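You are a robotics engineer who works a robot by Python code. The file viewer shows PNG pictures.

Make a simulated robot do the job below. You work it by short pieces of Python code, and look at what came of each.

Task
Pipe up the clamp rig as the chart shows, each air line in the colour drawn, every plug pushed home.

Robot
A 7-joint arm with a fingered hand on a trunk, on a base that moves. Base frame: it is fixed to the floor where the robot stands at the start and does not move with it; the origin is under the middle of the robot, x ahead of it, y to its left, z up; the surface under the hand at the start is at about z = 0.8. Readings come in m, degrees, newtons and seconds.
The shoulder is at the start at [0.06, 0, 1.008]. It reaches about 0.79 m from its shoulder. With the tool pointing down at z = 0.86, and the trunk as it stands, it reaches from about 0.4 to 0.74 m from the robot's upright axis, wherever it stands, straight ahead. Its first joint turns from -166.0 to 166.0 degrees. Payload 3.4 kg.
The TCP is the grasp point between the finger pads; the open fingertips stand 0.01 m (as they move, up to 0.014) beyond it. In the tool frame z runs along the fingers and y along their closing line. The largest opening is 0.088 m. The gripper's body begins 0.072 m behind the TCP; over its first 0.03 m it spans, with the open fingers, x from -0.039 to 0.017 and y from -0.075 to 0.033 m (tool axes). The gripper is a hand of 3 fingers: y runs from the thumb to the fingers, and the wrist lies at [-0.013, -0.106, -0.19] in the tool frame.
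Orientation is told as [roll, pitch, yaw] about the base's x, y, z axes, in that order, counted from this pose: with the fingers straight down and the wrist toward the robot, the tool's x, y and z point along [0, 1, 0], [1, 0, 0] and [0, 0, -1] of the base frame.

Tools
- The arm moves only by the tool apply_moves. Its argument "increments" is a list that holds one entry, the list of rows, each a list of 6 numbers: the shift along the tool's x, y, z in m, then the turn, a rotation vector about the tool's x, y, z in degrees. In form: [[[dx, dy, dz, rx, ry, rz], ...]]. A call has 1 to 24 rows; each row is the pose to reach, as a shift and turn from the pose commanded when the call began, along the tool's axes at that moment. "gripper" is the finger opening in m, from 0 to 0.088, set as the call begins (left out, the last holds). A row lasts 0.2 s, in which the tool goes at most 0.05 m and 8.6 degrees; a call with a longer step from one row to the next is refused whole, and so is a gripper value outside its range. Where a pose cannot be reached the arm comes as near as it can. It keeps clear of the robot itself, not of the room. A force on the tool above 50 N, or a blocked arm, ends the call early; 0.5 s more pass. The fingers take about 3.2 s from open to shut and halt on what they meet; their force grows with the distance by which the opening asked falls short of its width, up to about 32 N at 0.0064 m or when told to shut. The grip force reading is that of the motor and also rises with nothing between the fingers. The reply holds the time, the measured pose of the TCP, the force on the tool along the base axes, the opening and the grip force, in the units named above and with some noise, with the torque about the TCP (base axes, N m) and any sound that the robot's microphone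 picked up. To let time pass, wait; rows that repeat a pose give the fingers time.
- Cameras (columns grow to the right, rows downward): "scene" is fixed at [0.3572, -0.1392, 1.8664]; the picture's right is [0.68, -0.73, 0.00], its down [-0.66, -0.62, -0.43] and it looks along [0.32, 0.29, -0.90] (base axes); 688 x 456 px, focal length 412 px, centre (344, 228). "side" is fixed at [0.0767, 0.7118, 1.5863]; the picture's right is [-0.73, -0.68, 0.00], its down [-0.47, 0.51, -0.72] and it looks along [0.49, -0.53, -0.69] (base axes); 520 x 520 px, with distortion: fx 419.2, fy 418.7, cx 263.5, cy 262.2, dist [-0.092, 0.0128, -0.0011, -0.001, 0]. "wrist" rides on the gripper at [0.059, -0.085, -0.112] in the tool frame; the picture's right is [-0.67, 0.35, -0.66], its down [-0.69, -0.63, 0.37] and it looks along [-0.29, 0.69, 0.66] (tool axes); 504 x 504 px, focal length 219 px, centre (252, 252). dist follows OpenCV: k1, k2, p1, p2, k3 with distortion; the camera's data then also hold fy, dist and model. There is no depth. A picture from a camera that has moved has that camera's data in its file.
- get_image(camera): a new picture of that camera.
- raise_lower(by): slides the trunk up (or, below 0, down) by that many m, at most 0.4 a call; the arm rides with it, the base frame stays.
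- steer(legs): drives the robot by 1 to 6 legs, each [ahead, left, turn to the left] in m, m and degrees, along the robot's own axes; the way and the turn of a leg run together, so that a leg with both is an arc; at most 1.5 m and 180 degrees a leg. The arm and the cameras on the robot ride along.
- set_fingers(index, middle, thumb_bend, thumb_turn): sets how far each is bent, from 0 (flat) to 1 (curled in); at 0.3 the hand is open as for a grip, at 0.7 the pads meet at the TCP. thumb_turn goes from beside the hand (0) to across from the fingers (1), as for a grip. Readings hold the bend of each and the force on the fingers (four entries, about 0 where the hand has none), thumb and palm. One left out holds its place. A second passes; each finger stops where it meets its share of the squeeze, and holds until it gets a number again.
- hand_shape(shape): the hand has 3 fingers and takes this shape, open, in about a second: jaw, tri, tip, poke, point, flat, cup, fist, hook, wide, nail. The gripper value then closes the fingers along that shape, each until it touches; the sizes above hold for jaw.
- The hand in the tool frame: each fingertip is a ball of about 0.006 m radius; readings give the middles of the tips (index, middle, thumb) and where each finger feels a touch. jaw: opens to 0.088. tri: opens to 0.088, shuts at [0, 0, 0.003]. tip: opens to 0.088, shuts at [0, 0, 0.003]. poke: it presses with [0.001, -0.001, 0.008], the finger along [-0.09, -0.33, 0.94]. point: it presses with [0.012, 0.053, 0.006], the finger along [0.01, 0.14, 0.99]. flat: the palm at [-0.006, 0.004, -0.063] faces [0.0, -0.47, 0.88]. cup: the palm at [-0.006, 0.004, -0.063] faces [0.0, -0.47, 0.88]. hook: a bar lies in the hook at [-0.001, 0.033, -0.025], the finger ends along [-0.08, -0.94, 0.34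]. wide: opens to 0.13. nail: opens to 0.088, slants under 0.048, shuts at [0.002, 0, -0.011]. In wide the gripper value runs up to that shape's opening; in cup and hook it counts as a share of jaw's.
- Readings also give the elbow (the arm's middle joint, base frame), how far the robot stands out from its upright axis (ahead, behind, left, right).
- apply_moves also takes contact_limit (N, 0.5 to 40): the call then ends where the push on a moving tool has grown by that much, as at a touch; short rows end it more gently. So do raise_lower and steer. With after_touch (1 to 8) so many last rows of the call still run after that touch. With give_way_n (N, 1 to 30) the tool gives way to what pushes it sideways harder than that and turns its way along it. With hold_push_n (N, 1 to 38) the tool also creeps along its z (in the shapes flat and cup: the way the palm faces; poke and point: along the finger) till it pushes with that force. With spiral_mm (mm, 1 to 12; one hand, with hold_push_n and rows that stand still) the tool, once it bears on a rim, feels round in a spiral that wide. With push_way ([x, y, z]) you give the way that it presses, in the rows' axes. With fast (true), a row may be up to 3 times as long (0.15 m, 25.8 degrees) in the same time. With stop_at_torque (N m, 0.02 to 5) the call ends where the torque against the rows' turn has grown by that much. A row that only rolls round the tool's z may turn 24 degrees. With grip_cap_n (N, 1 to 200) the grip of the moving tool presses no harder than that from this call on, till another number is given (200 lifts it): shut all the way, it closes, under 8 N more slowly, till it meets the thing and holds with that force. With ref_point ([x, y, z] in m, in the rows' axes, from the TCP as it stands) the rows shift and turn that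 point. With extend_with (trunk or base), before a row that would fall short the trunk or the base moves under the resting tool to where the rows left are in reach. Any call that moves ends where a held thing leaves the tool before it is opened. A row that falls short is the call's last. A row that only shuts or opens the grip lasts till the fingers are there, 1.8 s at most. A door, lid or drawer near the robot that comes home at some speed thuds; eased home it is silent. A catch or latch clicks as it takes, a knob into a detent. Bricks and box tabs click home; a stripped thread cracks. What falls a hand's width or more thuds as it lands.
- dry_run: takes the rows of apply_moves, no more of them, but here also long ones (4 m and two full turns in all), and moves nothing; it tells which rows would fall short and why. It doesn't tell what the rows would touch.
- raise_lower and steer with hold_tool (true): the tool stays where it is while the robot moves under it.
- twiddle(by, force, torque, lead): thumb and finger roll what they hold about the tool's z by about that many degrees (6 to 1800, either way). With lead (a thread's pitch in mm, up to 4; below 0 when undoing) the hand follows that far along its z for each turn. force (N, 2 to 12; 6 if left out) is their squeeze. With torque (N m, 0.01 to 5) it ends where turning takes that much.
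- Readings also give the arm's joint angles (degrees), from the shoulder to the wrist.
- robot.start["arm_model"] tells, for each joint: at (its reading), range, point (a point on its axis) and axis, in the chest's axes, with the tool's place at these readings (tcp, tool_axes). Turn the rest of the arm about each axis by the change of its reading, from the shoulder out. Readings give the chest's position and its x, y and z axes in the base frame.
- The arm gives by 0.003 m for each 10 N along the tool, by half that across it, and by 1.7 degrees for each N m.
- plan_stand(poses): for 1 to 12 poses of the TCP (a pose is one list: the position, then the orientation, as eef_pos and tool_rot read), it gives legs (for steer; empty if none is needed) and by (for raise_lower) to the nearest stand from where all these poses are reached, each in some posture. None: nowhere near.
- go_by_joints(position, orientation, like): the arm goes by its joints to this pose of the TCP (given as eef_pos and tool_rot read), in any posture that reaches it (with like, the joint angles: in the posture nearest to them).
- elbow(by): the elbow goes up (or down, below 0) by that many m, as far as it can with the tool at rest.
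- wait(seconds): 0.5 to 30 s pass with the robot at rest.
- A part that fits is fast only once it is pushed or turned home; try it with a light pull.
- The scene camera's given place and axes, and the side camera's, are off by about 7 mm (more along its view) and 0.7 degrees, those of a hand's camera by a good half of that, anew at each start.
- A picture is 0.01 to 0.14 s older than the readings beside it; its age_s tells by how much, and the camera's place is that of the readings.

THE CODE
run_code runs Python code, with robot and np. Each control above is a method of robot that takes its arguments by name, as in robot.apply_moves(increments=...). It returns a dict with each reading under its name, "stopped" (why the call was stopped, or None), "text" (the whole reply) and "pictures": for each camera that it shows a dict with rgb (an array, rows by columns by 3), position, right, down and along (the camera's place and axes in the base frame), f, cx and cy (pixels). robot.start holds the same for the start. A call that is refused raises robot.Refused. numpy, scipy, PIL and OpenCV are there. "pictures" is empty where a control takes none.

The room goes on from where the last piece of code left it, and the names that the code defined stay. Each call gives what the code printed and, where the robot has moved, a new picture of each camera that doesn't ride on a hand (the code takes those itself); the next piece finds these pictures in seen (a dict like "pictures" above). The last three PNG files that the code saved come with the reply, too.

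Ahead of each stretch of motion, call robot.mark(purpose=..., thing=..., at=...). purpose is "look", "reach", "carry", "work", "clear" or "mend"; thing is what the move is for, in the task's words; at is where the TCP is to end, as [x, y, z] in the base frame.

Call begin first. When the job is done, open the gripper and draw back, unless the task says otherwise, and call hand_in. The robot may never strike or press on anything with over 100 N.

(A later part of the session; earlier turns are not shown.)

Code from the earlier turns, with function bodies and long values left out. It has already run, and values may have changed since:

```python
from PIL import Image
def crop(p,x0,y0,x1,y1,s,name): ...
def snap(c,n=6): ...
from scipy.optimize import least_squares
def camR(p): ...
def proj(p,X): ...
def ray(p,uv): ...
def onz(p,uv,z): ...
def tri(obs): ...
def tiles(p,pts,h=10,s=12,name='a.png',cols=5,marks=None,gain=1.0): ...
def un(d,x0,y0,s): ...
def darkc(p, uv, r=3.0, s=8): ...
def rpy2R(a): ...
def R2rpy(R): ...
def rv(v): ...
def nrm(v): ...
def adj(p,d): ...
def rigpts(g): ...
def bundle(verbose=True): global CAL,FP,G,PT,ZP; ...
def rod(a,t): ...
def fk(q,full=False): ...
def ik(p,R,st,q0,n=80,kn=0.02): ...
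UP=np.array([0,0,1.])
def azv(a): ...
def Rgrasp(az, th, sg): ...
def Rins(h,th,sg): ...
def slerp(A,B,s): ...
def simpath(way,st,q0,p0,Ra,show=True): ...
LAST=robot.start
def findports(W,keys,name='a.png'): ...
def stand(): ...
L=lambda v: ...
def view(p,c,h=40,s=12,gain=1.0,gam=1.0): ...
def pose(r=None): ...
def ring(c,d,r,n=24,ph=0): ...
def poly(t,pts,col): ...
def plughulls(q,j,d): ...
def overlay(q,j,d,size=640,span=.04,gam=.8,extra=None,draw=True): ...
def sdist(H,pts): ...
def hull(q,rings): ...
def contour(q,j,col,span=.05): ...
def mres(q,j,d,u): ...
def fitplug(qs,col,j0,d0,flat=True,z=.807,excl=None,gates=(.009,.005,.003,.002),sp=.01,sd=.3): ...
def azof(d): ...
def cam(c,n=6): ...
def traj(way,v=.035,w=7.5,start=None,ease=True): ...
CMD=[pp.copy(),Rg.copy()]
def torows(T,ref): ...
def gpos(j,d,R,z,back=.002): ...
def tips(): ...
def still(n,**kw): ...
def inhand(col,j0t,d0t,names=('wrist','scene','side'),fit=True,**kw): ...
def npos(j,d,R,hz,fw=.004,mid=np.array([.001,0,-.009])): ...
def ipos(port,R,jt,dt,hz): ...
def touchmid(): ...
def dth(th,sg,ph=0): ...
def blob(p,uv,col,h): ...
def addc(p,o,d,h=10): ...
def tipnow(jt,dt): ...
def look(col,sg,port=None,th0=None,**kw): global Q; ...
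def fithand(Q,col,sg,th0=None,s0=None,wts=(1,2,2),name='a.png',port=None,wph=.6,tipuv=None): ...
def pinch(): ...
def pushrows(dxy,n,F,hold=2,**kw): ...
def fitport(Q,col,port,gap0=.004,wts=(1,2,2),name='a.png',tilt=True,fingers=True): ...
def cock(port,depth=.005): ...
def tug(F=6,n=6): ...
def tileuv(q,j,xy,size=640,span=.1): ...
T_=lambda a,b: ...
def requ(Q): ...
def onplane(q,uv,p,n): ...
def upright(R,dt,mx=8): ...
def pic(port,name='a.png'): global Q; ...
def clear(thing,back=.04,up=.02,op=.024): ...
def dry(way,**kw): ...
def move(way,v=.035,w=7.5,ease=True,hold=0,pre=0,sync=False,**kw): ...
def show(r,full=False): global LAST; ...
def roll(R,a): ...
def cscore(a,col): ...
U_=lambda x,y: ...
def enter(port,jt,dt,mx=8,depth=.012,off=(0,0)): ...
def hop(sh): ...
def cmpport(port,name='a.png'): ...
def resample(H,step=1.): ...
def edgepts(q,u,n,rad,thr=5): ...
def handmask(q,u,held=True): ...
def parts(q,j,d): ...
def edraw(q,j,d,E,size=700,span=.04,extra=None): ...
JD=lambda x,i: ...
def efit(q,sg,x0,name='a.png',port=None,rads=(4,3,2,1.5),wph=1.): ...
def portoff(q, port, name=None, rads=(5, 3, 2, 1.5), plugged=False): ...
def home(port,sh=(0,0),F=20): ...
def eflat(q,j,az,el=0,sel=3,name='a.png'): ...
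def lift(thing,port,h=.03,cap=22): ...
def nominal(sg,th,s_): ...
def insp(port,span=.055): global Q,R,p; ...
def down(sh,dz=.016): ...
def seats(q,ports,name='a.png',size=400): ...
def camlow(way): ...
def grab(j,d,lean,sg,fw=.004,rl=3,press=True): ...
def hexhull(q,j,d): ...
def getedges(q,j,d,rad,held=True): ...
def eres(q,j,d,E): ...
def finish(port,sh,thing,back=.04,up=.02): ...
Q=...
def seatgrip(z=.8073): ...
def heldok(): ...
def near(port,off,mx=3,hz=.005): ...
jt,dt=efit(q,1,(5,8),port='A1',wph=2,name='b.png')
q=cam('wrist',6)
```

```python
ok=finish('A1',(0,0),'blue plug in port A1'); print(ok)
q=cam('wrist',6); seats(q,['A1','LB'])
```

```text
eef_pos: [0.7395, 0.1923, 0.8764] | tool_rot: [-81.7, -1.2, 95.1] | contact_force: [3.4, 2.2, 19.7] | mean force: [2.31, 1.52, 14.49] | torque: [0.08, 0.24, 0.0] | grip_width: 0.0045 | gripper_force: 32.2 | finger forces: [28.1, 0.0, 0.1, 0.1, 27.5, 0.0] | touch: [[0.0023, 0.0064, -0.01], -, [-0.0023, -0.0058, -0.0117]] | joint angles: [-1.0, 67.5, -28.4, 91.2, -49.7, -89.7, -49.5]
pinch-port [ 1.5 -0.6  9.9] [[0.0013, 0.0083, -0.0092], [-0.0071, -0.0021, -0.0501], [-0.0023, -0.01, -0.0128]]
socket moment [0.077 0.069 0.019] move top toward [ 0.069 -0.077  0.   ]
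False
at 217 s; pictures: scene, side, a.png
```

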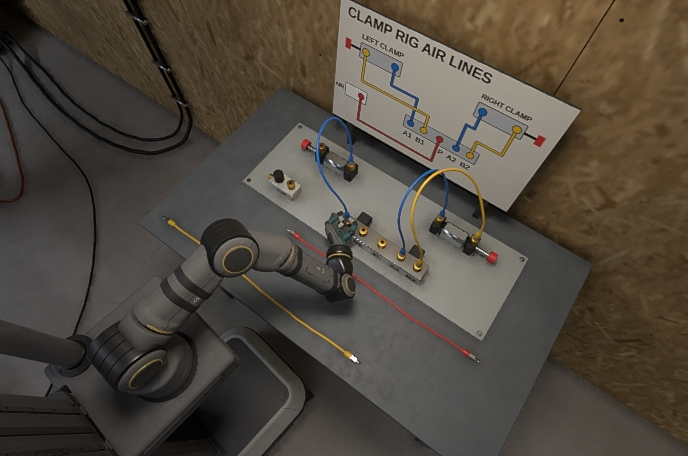

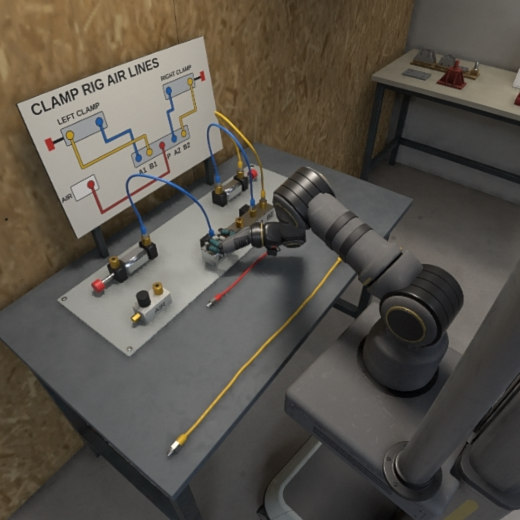

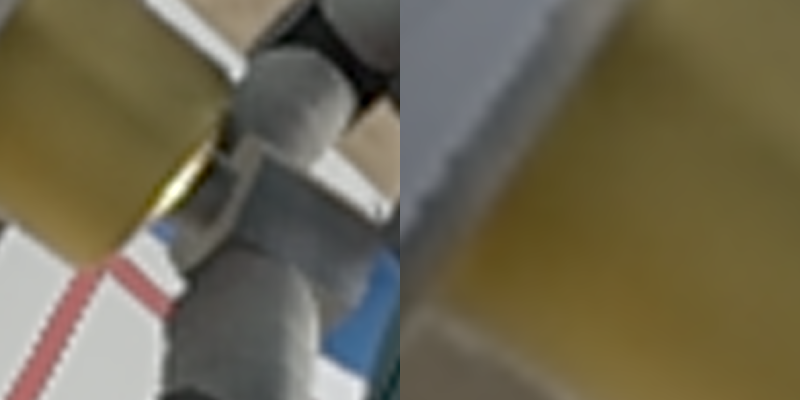

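```python
insp('A1'); print(LAST['text'])
```

```text
tip-port [  2.9  -0.8 -16.5] d [ 0.0349  0.0231 -0.9991]
clock: 217.0
eef_pos: [0.7395, 0.1923, 0.8764]
tool_rot: [-81.7, -1.2, 95.1]
contact_force: [3.4, 2.2, 19.7]
mean force: [2.31, 1.52, 14.49]
torque: [0.08, 0.24, 0.0]
grip_width: 0.0045
gripper_force: 32.2
shape: nail
bend: [0.74, 1.0, 0.5, 1.0]
finger forces: [28.1, 0.0, 0.1, 0.1, 27.5, 0.0]
fingertips: [[0.0013, 0.0083, -0.0092], [-0.0071, -0.0021, -0.0501], [-0.0023, -0.01, -0.0128]]
touch: [[0.0023, 0.0064, -0.01], -, [-0.0023, -0.0058, -0.0117]]
joint angles: [-1.0, 67.5, -28.4, 91.2, -49.7, -89.7, -49.5]
elbow: [0.4302, 0.2152, 1.1587]
joints allow a turn about the tool's z of: [360.0, -160.0]
trunk travel left (down, up): [-0.558, 0.032]
robot x, y, heading: [0.1212, 0.2284, -0.0]
stands out: [0.617, 0.267, 0.266, 0.266]
chest position: [0.1194, 0.2268, 1.0846]
chest axes: [[1.0, -0.0026, 0.0013], [0.0026, 1.0, -0.0007], [-0.0013, 0.0007, 1.0]]
at 217 s; pictures: a.png
```

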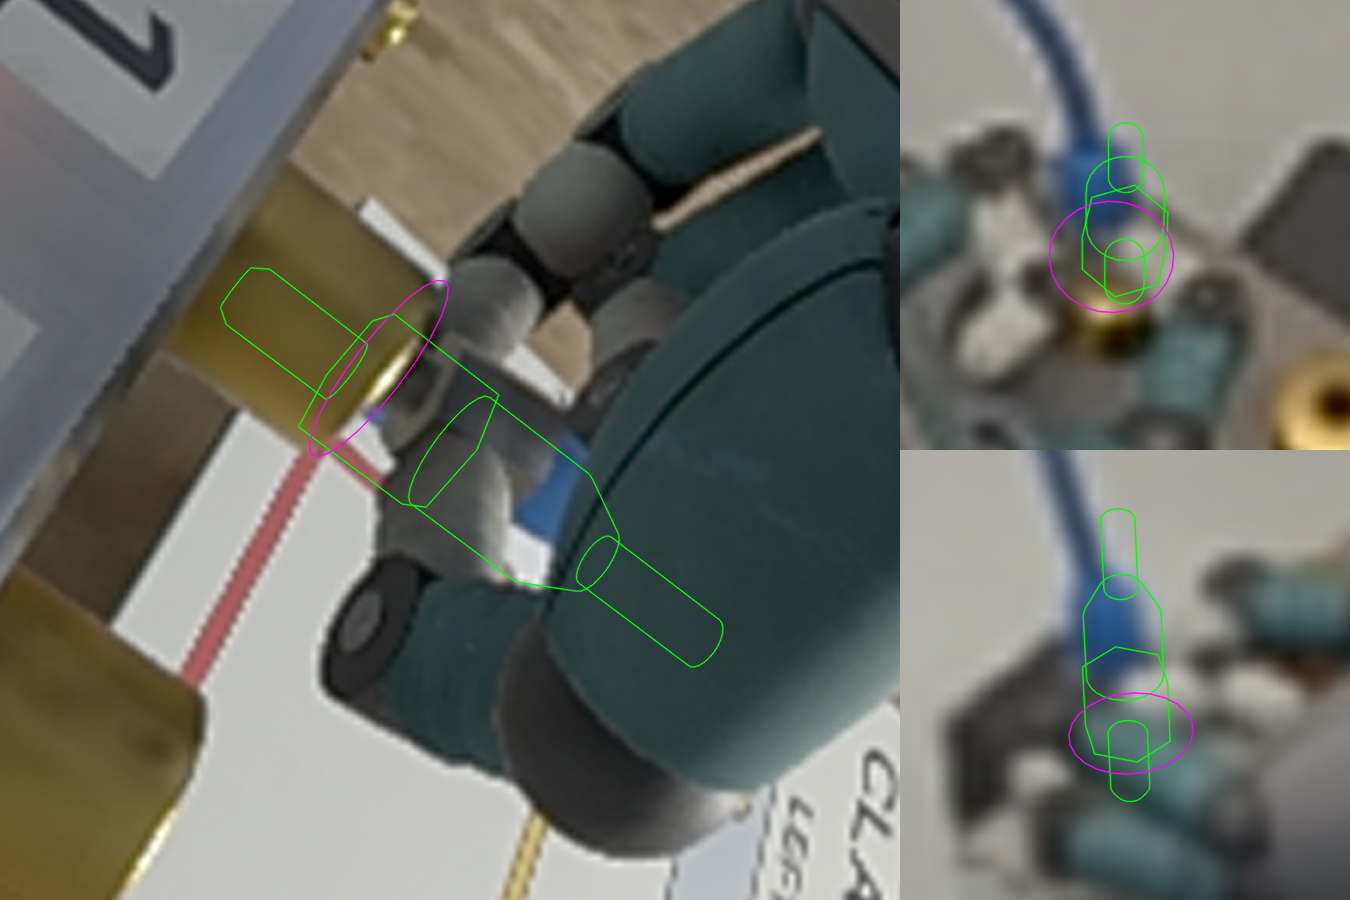

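```python
off=portoff(Q[0],'A1',plugged=True)
def portfit(q,port,off,x0=(20,0,0),name='a.png',rads=(4,3,2,1.5)):
    C=PT[port]+off
    def un_(x):
        u=nrm(np.r_[np.tan(np.radians(x[1:3])),1]); return C-UP*.002+np.r_[x[3:5],0]*1e-3+u*(x[0]+2)*1e-3,-u
    x=np.r_[x0,0,0].astype(float)
    for rad in rads:
        E=getedges(q,*un_(x),rad)
        s=least_squares(lambda x:np.r_[eres(q,*un_(x),E),np.repeat(x[3:5]*.6,16),(x[1:3]-x0[1:3])/4],x,loss='soft_l1',f_scale=.3); x=s.x
    print('portfit',x.round(1),[len(e) for e in E]); Image.fromarray(edraw(q,*un_(x),E,800,.035)).save(name); return un_(x)
jj,dd=fitplug(Q[1:],'B',PT['A1']+[-.002,.002,.02],nrm(np.array([.1,-.1,-1])),flat=False)
print((jj-PT['A1'])*1000,dd)
j2,d2=portfit(Q[0],'A1',off,(20,-5,5))
print((tips()-PT['A1'])*1000)
Image.fromarray(np.hstack([overlay(q,jj,dd,600,span=.035,draw=False,gam=.7) for q in Q])).save('b.png')
```

```text
A1 seen shifted by mm [ 0.2 -0.3  0.3] lateral -0.4 along [-0.68  0.74  0.  ] up 0.3 105 med 0.24
fit [0.7267 0.1941 0.8925] az -35.6 el -67.1 n [18, 25] rms 0.54
[-0.6441  2.9881 23.8812] [ 0.3165 -0.2262 -0.9212]
portfit [18.6 -5.4  4.6  0.1 -0.1] [3, 0, 5, 22]
[[  2.1552   8.6541   8.0236]
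 [-35.9976  -5.4889  22.0188]
 [  0.7586  -9.9251  11.7214]]
at 217 s; pictures: a.png, b.png
```

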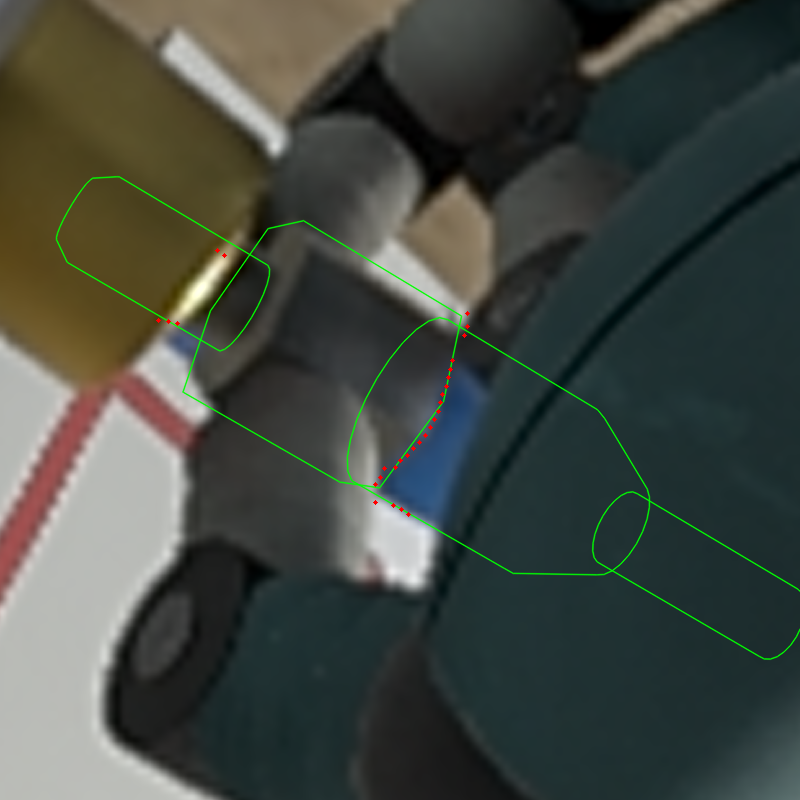

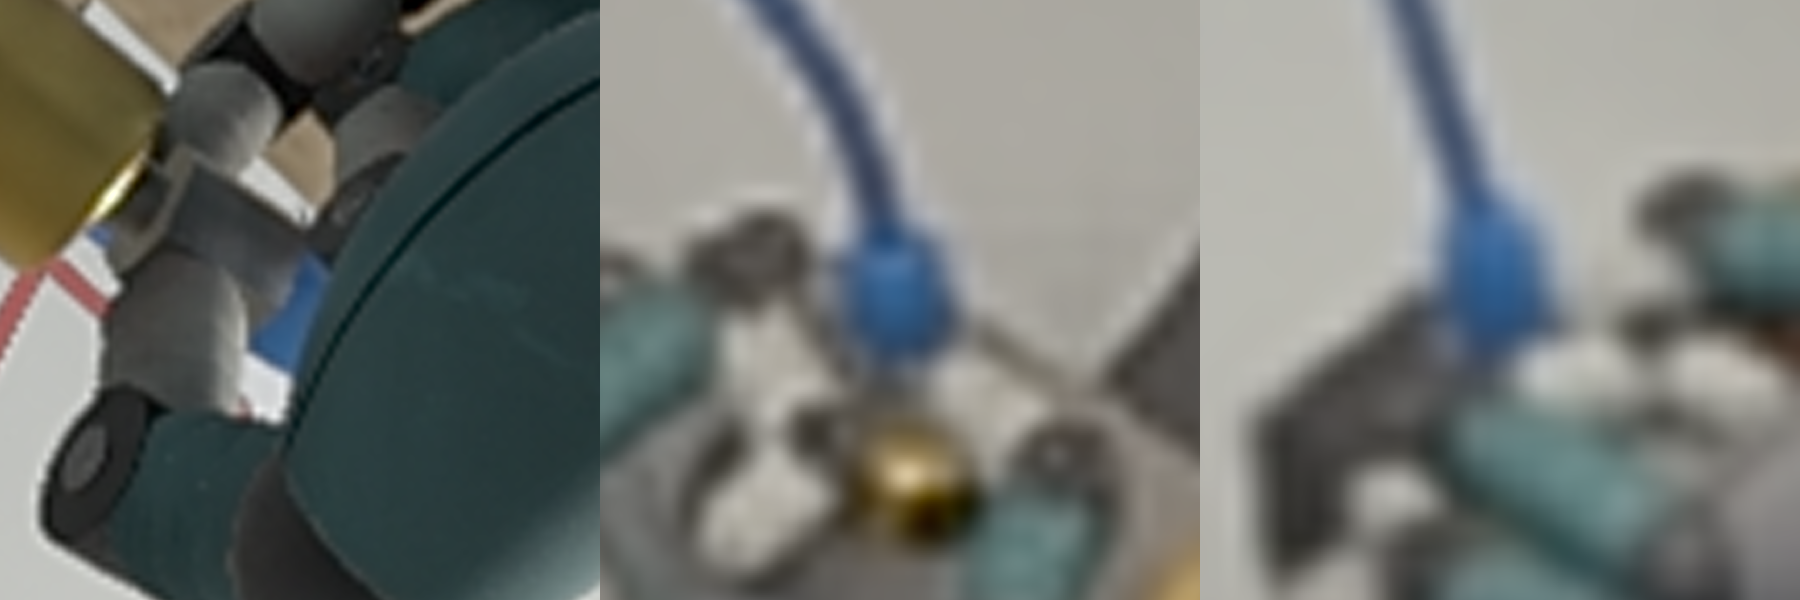

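```python
p,R=pose(); robot.mark(purpose='mend',thing='blue plug in port A1',at=L(p+[-.002,0,.017]))
zs=[3,5,6,8,12,16,19,20.5]; xs=[0,0,0,-.2,-.6,-1.,-1.3,-1.5]
r=show(robot.apply_moves(increments=[[L(np.r_[R.T@np.array([x,0,z])*1e-3,0,0,0]) for x,z in zip(xs,zs)]],gripper=.020)); CMD[:]=pose()
print(LAST['fingertips']); print((tips()-PT['A1'])*1000, (pinch()-PT['A1'])*1000)
Q=[cam(c,6) for c in ('wrist','scene','side')]
off=portoff(Q[0],'A1',plugged=True)
j2,d2=portfit(Q[0],'A1',off,(19,0,0))
jj,dd=fitplug(Q[1:],'B',j2,d2,flat=False); print((jj-PT['A1'])*1000,dd)
Image.fromarray(np.hstack([overlay(q,j2,d2,600,span=.035,gam=.7) for q in Q])).save('b.png')
```

```text
eef_pos: [0.7368, 0.1928, 0.8898] | tool_rot: [-81.2, -1.0, 95.1] | contact_force: [-0.8, -0.2, -1.0] | torque: [-0.03, 0.01, 0.01] | grip_width: 0.0214 | gripper_force: 0.0 | finger forces: [0.0, 0.1, 0.1, 0.0, 0.1, 0.1] | joint angles: [-1.7, 64.5, -29.2, 94.0, -50.8, -89.6, -49.0]
[[0.0017, 0.0165, -0.0097], [-0.0062, -0.0036, -0.0399], [0.0019, -0.0171, -0.0118]]
[[ -1.8265  17.2759  21.3   ]
 [-28.5432  -5.5031  33.3745]
 [ -0.9374 -16.3753  20.8372]] [-1.3819  0.4503 21.0686]
A1 seen shifted by mm [ 0.5 -0.3 -1. ] lateral -0.6 along [-0.67  0.74  0.  ] up -1.0 109 med 0.13
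portfit [20.4  1.4  5.4 -0.1  0.1] [25, 0, 22, 23]
fit [0.7346 0.2005 0.8732] az 35.4 el -72.7 n [20, 11] rms 0.58
[7.2929 9.4407 4.6502] [ 0.2428  0.1723 -0.9546]
at 219 s; pictures: scene, side, a.png, b.png
```

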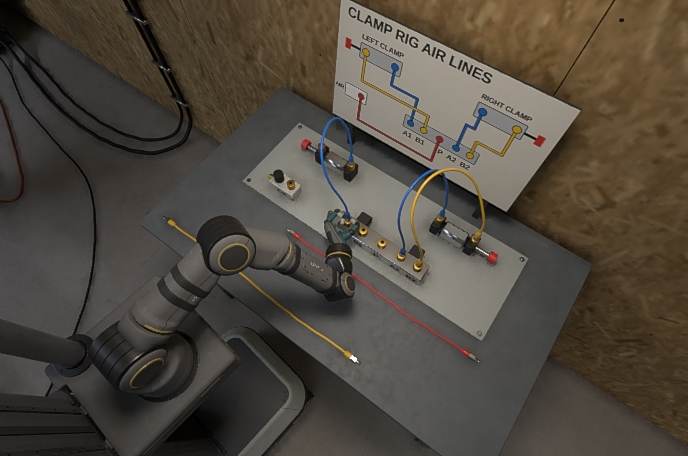

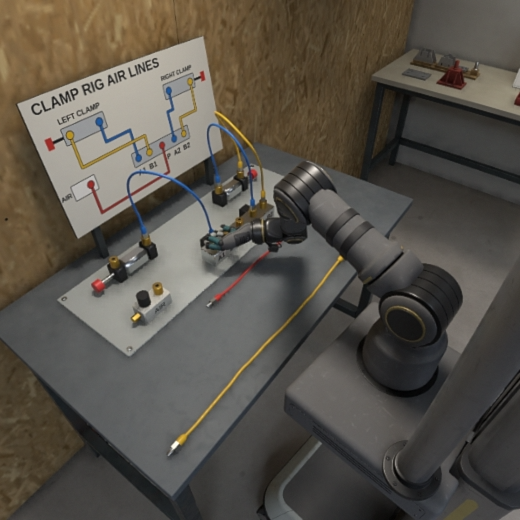

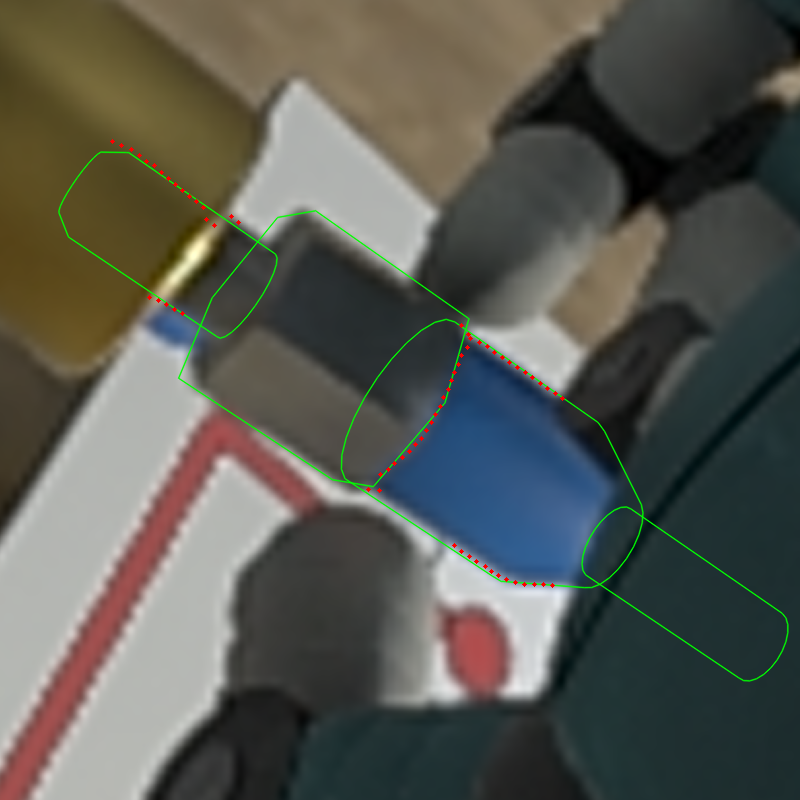

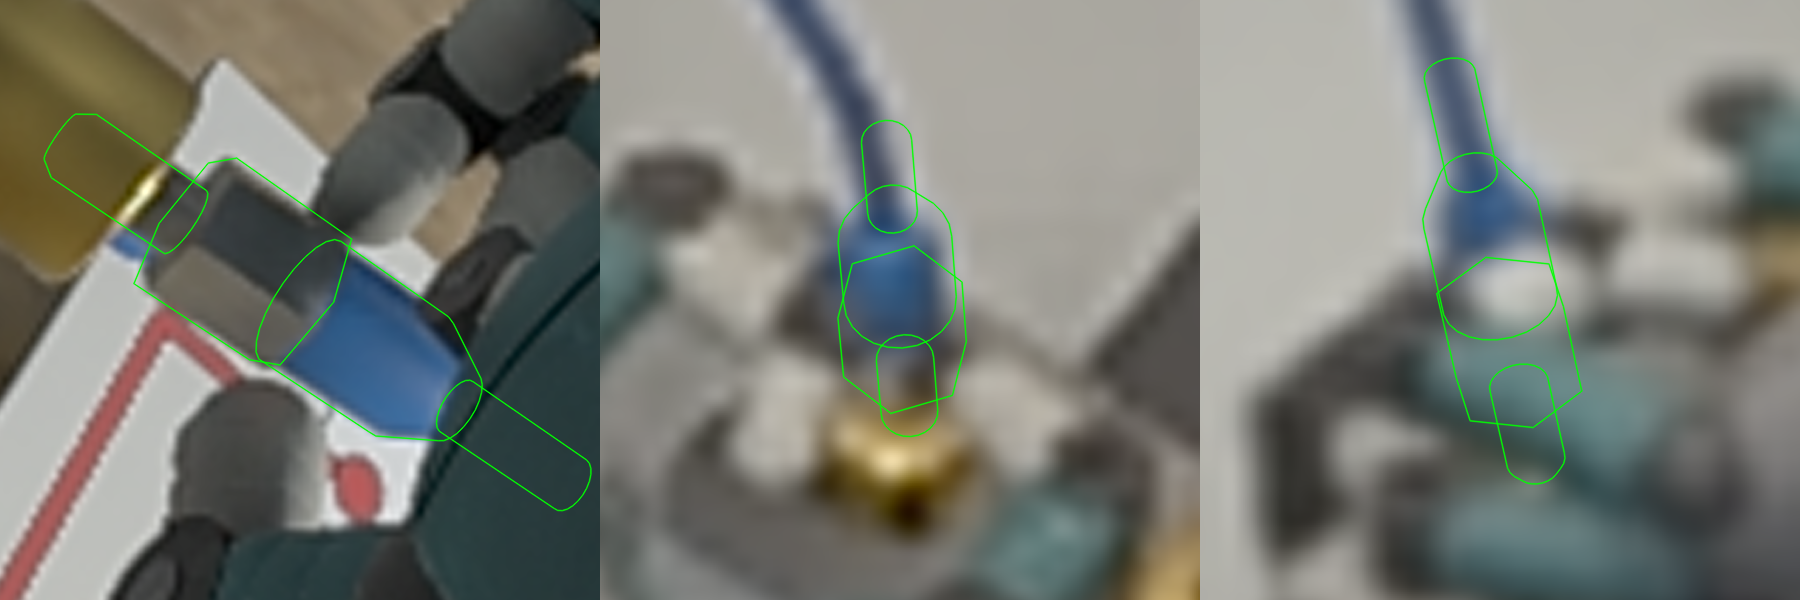

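```python
c,Rc=CMD
move([(c+[.0012,0,.003],Rc)],v=.004,ease=False,hold=4,gripper=0.0,grip_cap_n=26)
print(LAST['fingertips']); print((tips()-PT['A1'])*1000, (pinch()-PT['A1'])*1000); cock('A1')
Q=[cam(c,6) for c in ('wrist','scene','side')]
off=portoff(Q[0],'A1',plugged=True)
j2,d2=portfit(Q[0],'A1',off,(20,0,0))
p,R=pose(); print(R.T@(j2-p),R.T@d2)
Image.fromarray(np.hstack([overlay(q,j2,d2,600,span=.035,gam=.7) for q in Q])).save('b.png')
```

```text
eef_pos: [0.7375, 0.1903, 0.8911] | tool_rot: [-81.3, -1.0, 95.1] | contact_force: [-0.3, -1.3, 0.5] | mean force: [0.13, 0.26, 0.24] | torque: [-0.03, -0.01, 0.06] | grip_width: 0.0094 | gripper_force: 26.3 | finger forces: [20.1, 0.0, 0.0, 0.0, 22.1, 0.0] | touch: [[0.0013, 0.0062, -0.0088], -, [0.0019, -0.0078, -0.0114]] | joint angles: [-1.8, 64.2, -29.3, 93.9, -50.9, -89.4, -48.7]
rows 5 off cmd mm [-0.5 -2.5 -1.7] deg [ 0.  -0.1 -0. ]
[[0.0039, 0.0097, -0.0106], [-0.0069, -0.0033, -0.0439], [0.0023, -0.0111, -0.0134]]
[[ -1.7425   7.931   20.4259]
 [-31.722   -8.0696  35.9094]
 [ -2.4064 -13.0429  22.0677]] [-2.0745 -2.556  21.2468]
socket moment [-0.016 -0.016  0.055] move top toward [-0.016  0.016  0.   ]
A1 seen shifted by mm [ 1.  -0.9 -0.9] lateral -1.3 along [-0.67  0.74  0.  ] up -0.9 105 med 0.09
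portfit [20.3 -0.2  0.3 -0.2  0.2] [29, 0, 25, 13]
[ 0.0045  0.001  -0.0088] [ 0.9879 -0.0223  0.1536]
at 221 s; pictures: scene, side, a.png, b.png
```

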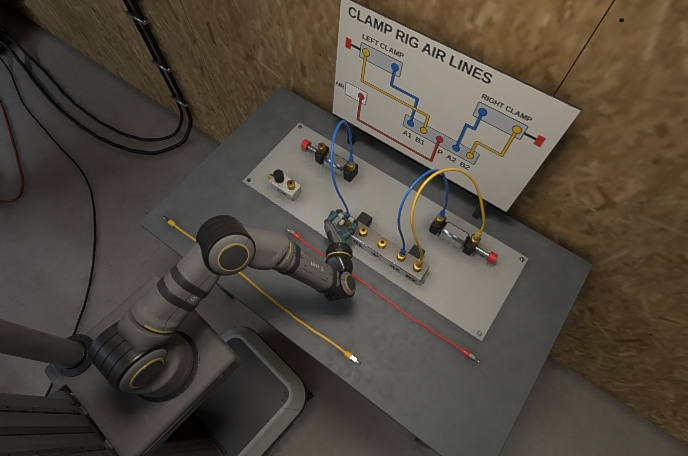

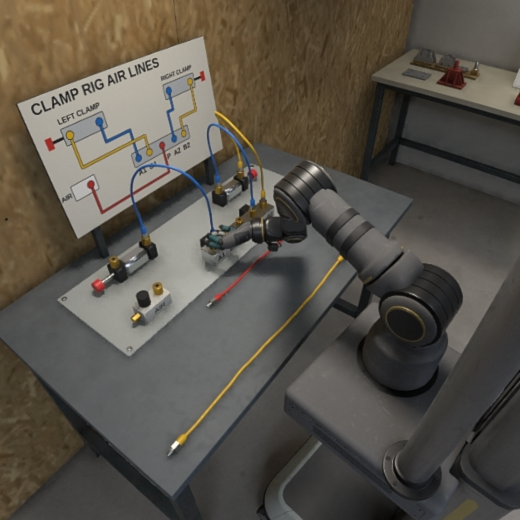

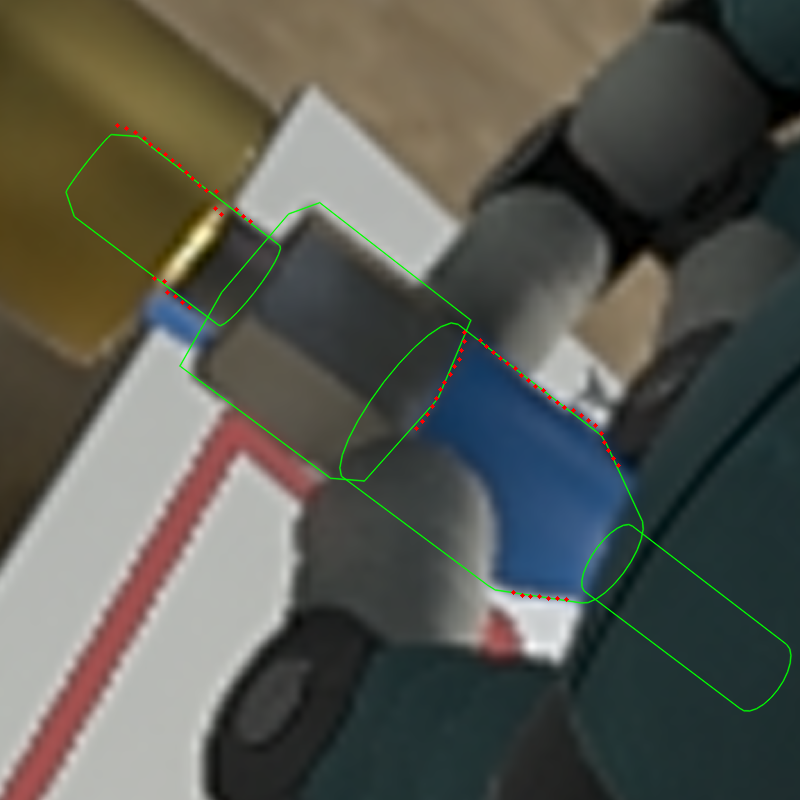

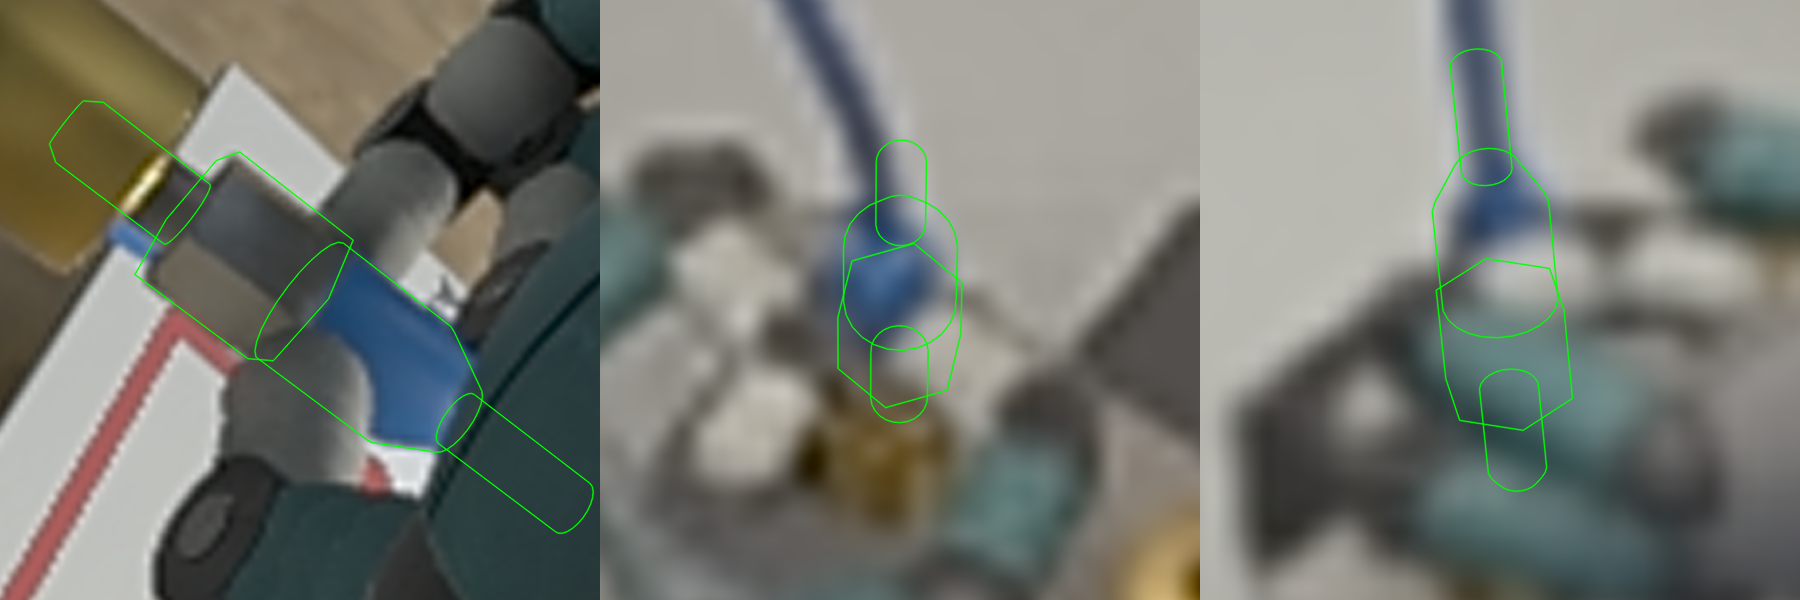

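```python
robot.mark(purpose='work',thing='blue plug into port A1',at=L(pose()[0]-UP*.008))
CMD[:]=pose()
ok=finish('A1',(0.8,-.5),'blue plug in port A1'); print(ok)
Q=[cam(c,6) for c in ('wrist','scene','side')]
Image.fromarray(np.hstack([overlay(q,PT['A1']+UP*.014,-UP,600,span=.035,gam=.7,draw=False) for q in Q])).save('b.png')
```

```text
eef_pos: [0.7387, 0.192, 0.8845] | tool_rot: [-81.6, -1.3, 95.3] | contact_force: [-0.3, 1.6, 21.0] | mean force: [0.81, 1.68, 18.65] | torque: [0.05, 0.32, -0.04] | grip_width: 0.0075 | gripper_force: 31.9 | finger forces: [27.6, 0.1, 0.0, 0.0, 27.3, 0.0] | touch: [[0.0032, 0.0068, -0.0109], -, [-0.0034, -0.0062, -0.0124]] | joint angles: [-1.2, 66.2, -28.6, 92.0, -50.3, -89.5, -49.0]
pinch-port [-0.9  0.2 17.4] [[0.0039, 0.0097, -0.0106], [-0.0069, -0.0021, -0.0486], [-0.0032, -0.0089, -0.014]]
socket moment [ 0.034  0.1   -0.022] move top toward [ 0.1   -0.034  0.   ]
False
at 224 s; pictures: scene, side, b.png
```

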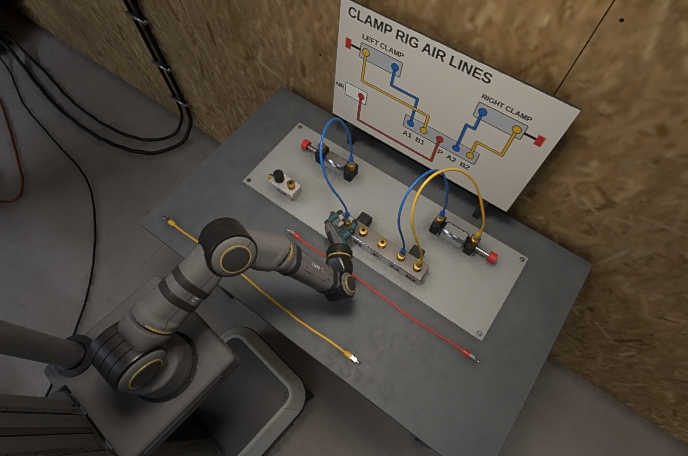

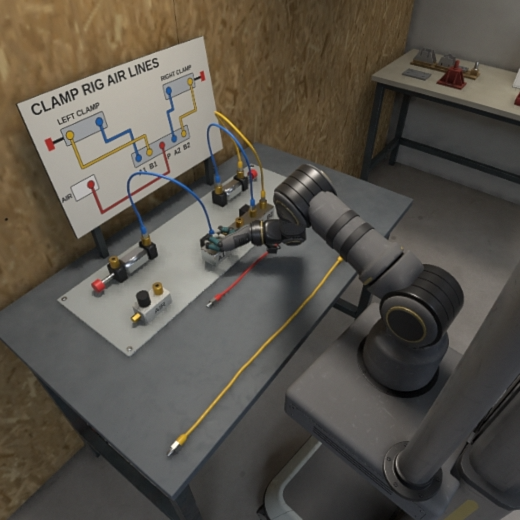

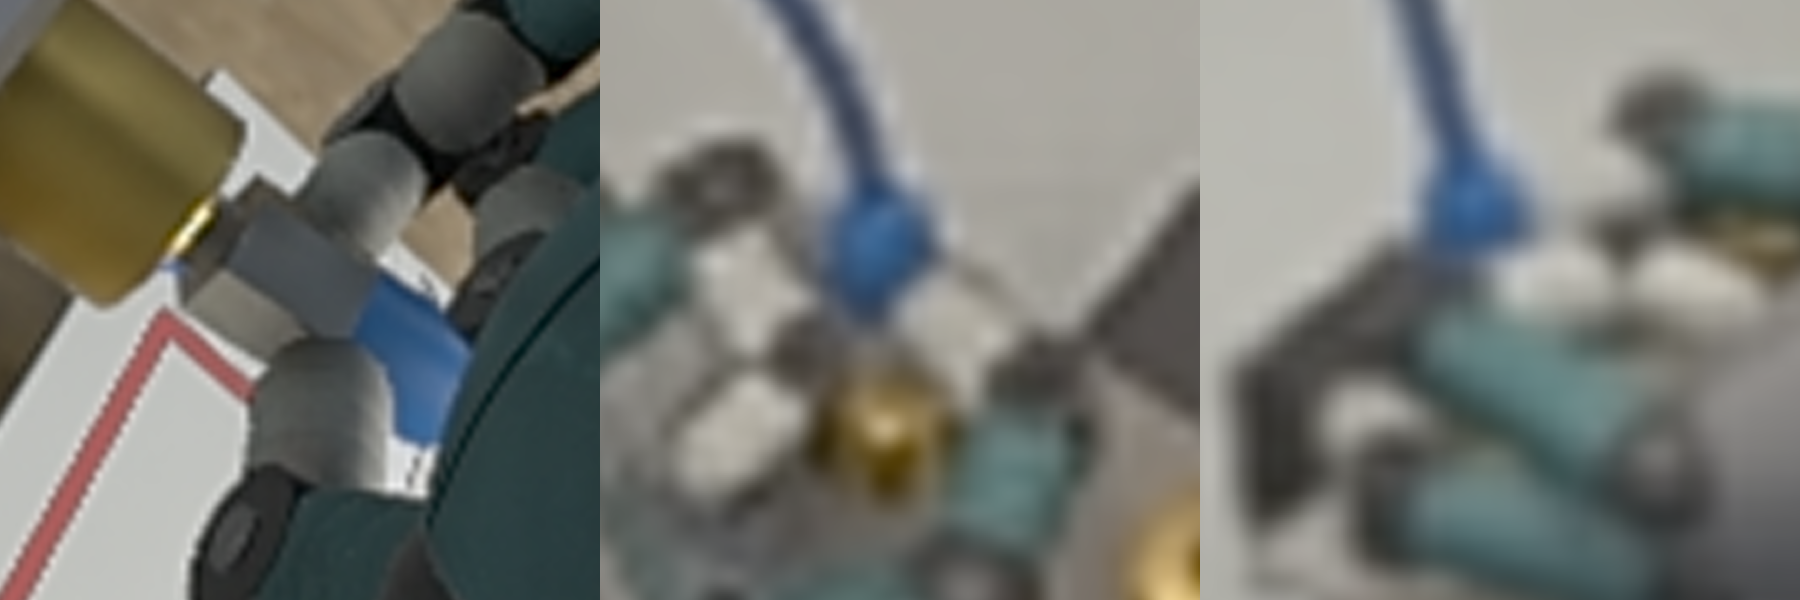

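```python
r=pushrows(np.array([1.5,-2.5])*1e-3,4,23,hold=4,grip_cap_n=200); ok='snap' in r['text']; print(ok,'pinch-port',((pinch()-PT['A1'])*1000).round(1),LAST['fingertips']); cock('A1')
Q=[cam(c,6) for c in ('wrist','scene','side')]
Image.fromarray(np.hstack([overlay(q,PT['A1']+UP*.014,-UP,600,span=.035,gam=.7,draw=False) for q in Q])).save('b.png')
```

```text
eef_pos: [0.7384, 0.1934, 0.8793] | tool_rot: [-81.6, -1.3, 95.3] | contact_force: [0.8, 4.7, 21.6] | mean force: [0.33, 4.24, 17.9] | torque: [0.12, 0.28, -0.04] | grip_width: 0.0077 | gripper_force: 31.5 | finger forces: [29.6, 0.1, 0.0, 0.1, 26.5, 0.0] | touch: [[0.003, 0.0069, -0.0117], -, [-0.0018, -0.0061, -0.0135]] | joint angles: [-0.7, 67.2, -28.3, 91.1, -50.2, -89.7, -49.1] | heard: snap
True pinch-port [-1.2  1.6 12.2] [[0.0039, 0.0097, -0.0106], [-0.0069, -0.0021, -0.0486], [-0.0032, -0.0089, -0.014]]
socket moment [0.096 0.071 0.008] move top toward [ 0.071 -0.096  0.   ]
at 226 s; pictures: scene, side, b.png
```

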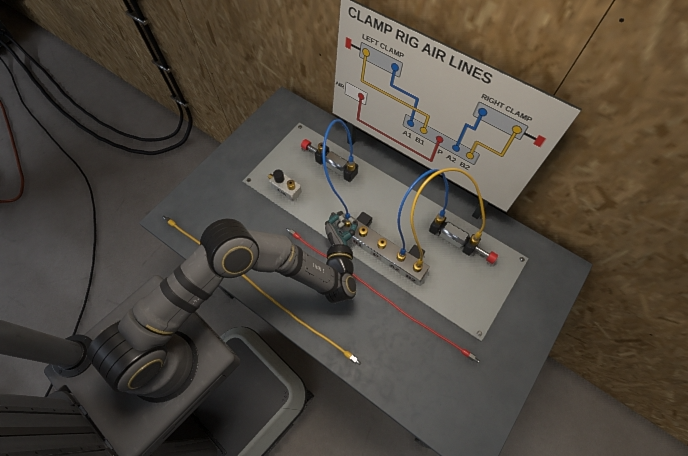

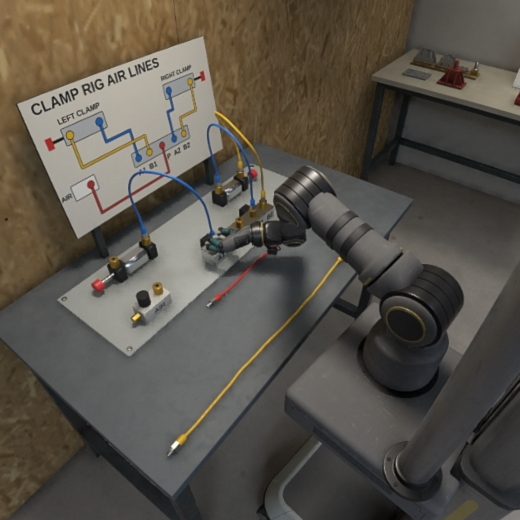

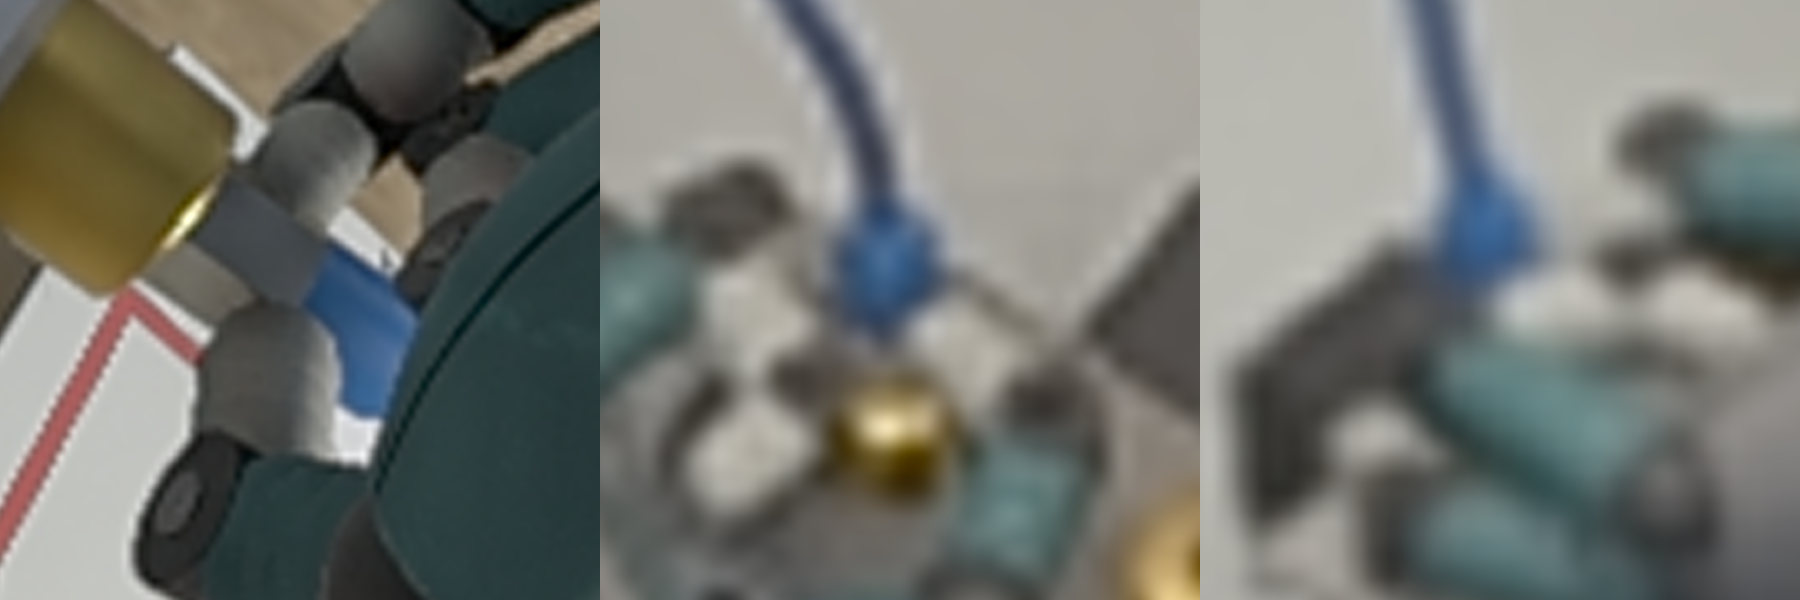

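```python
r=tug(5,6); ok=r['contact_force'][2]<-2.5
if ok: clear('blue plug in port A1')
print(ok)
Q=[cam(c,8) for c in ('wrist','scene','side')]
seats(Q[0],['A1'],name='b.png')
jR,dR=fitplug(Q[1:],'Y',np.array([.479,-.047,.8075]),azv(-82),z=.8075)
jL,dL=fitplug(Q[1:],'Y',np.array([.405,.583,.8075]),azv(97),z=.8075)
Image.fromarray(np.hstack([overlay(q,j,d,400,span=.05) for j,d in ((jR,dR),(jL,dL)) for q in Q[1:]])).save('a.png')
Image.fromarray(Q[0]['rgb'].astype(np.uint8)).resize((1008,1008)).save('c.png')
```

```text
eef_pos: [0.7395, 0.191, 0.8852] | tool_rot: [-81.2, -0.9, 95.2] | contact_force: [-0.8, 2.4, -6.8] | mean force: [-0.28, 3.01, 0.9] | torque: [0.01, -0.16, -0.02] | grip_width: 0.0078 | gripper_force: 32.1 | finger forces: [28.4, 0.0, 0.0, 0.0, 26.9, 0.1] | touch: [[0.0025, 0.0073, -0.011], -, [0.0028, -0.0066, -0.0126]] | joint angles: [-1.1, 65.3, -28.8, 92.6, -50.9, -89.2, -48.8]
pinch rose mm 2.851071369199598
eef_pos: [0.6996, 0.1852, 0.9082] | tool_rot: [-81.4, -1.0, 95.2] | contact_force: [0.4, -1.2, -0.1] | torque: [-0.01, 0.0, -0.02] | grip_width: 0.0244 | gripper_force: 0.0 | finger forces: [0.1, 0.0, 0.0, 0.0, 0.0, 0.0] | joint angles: [-2.4, 58.2, -31.2, 104.7, -53.7, -93.7, -52.3]
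rows 6 off cmd mm [-0.1 -2.1  3. ] deg [ 0.1 -0.2 -0. ]
True
fit [ 0.4783 -0.0471  0.8075] az -84.5 el 0.0 n [20, 32] rms 0.53
fit [0.405  0.5784 0.8075] az 91.5 el 0.0 n [23, 48] rms 0.61
at 231 s; pictures: scene, side, b.png, a.png, c.png
```

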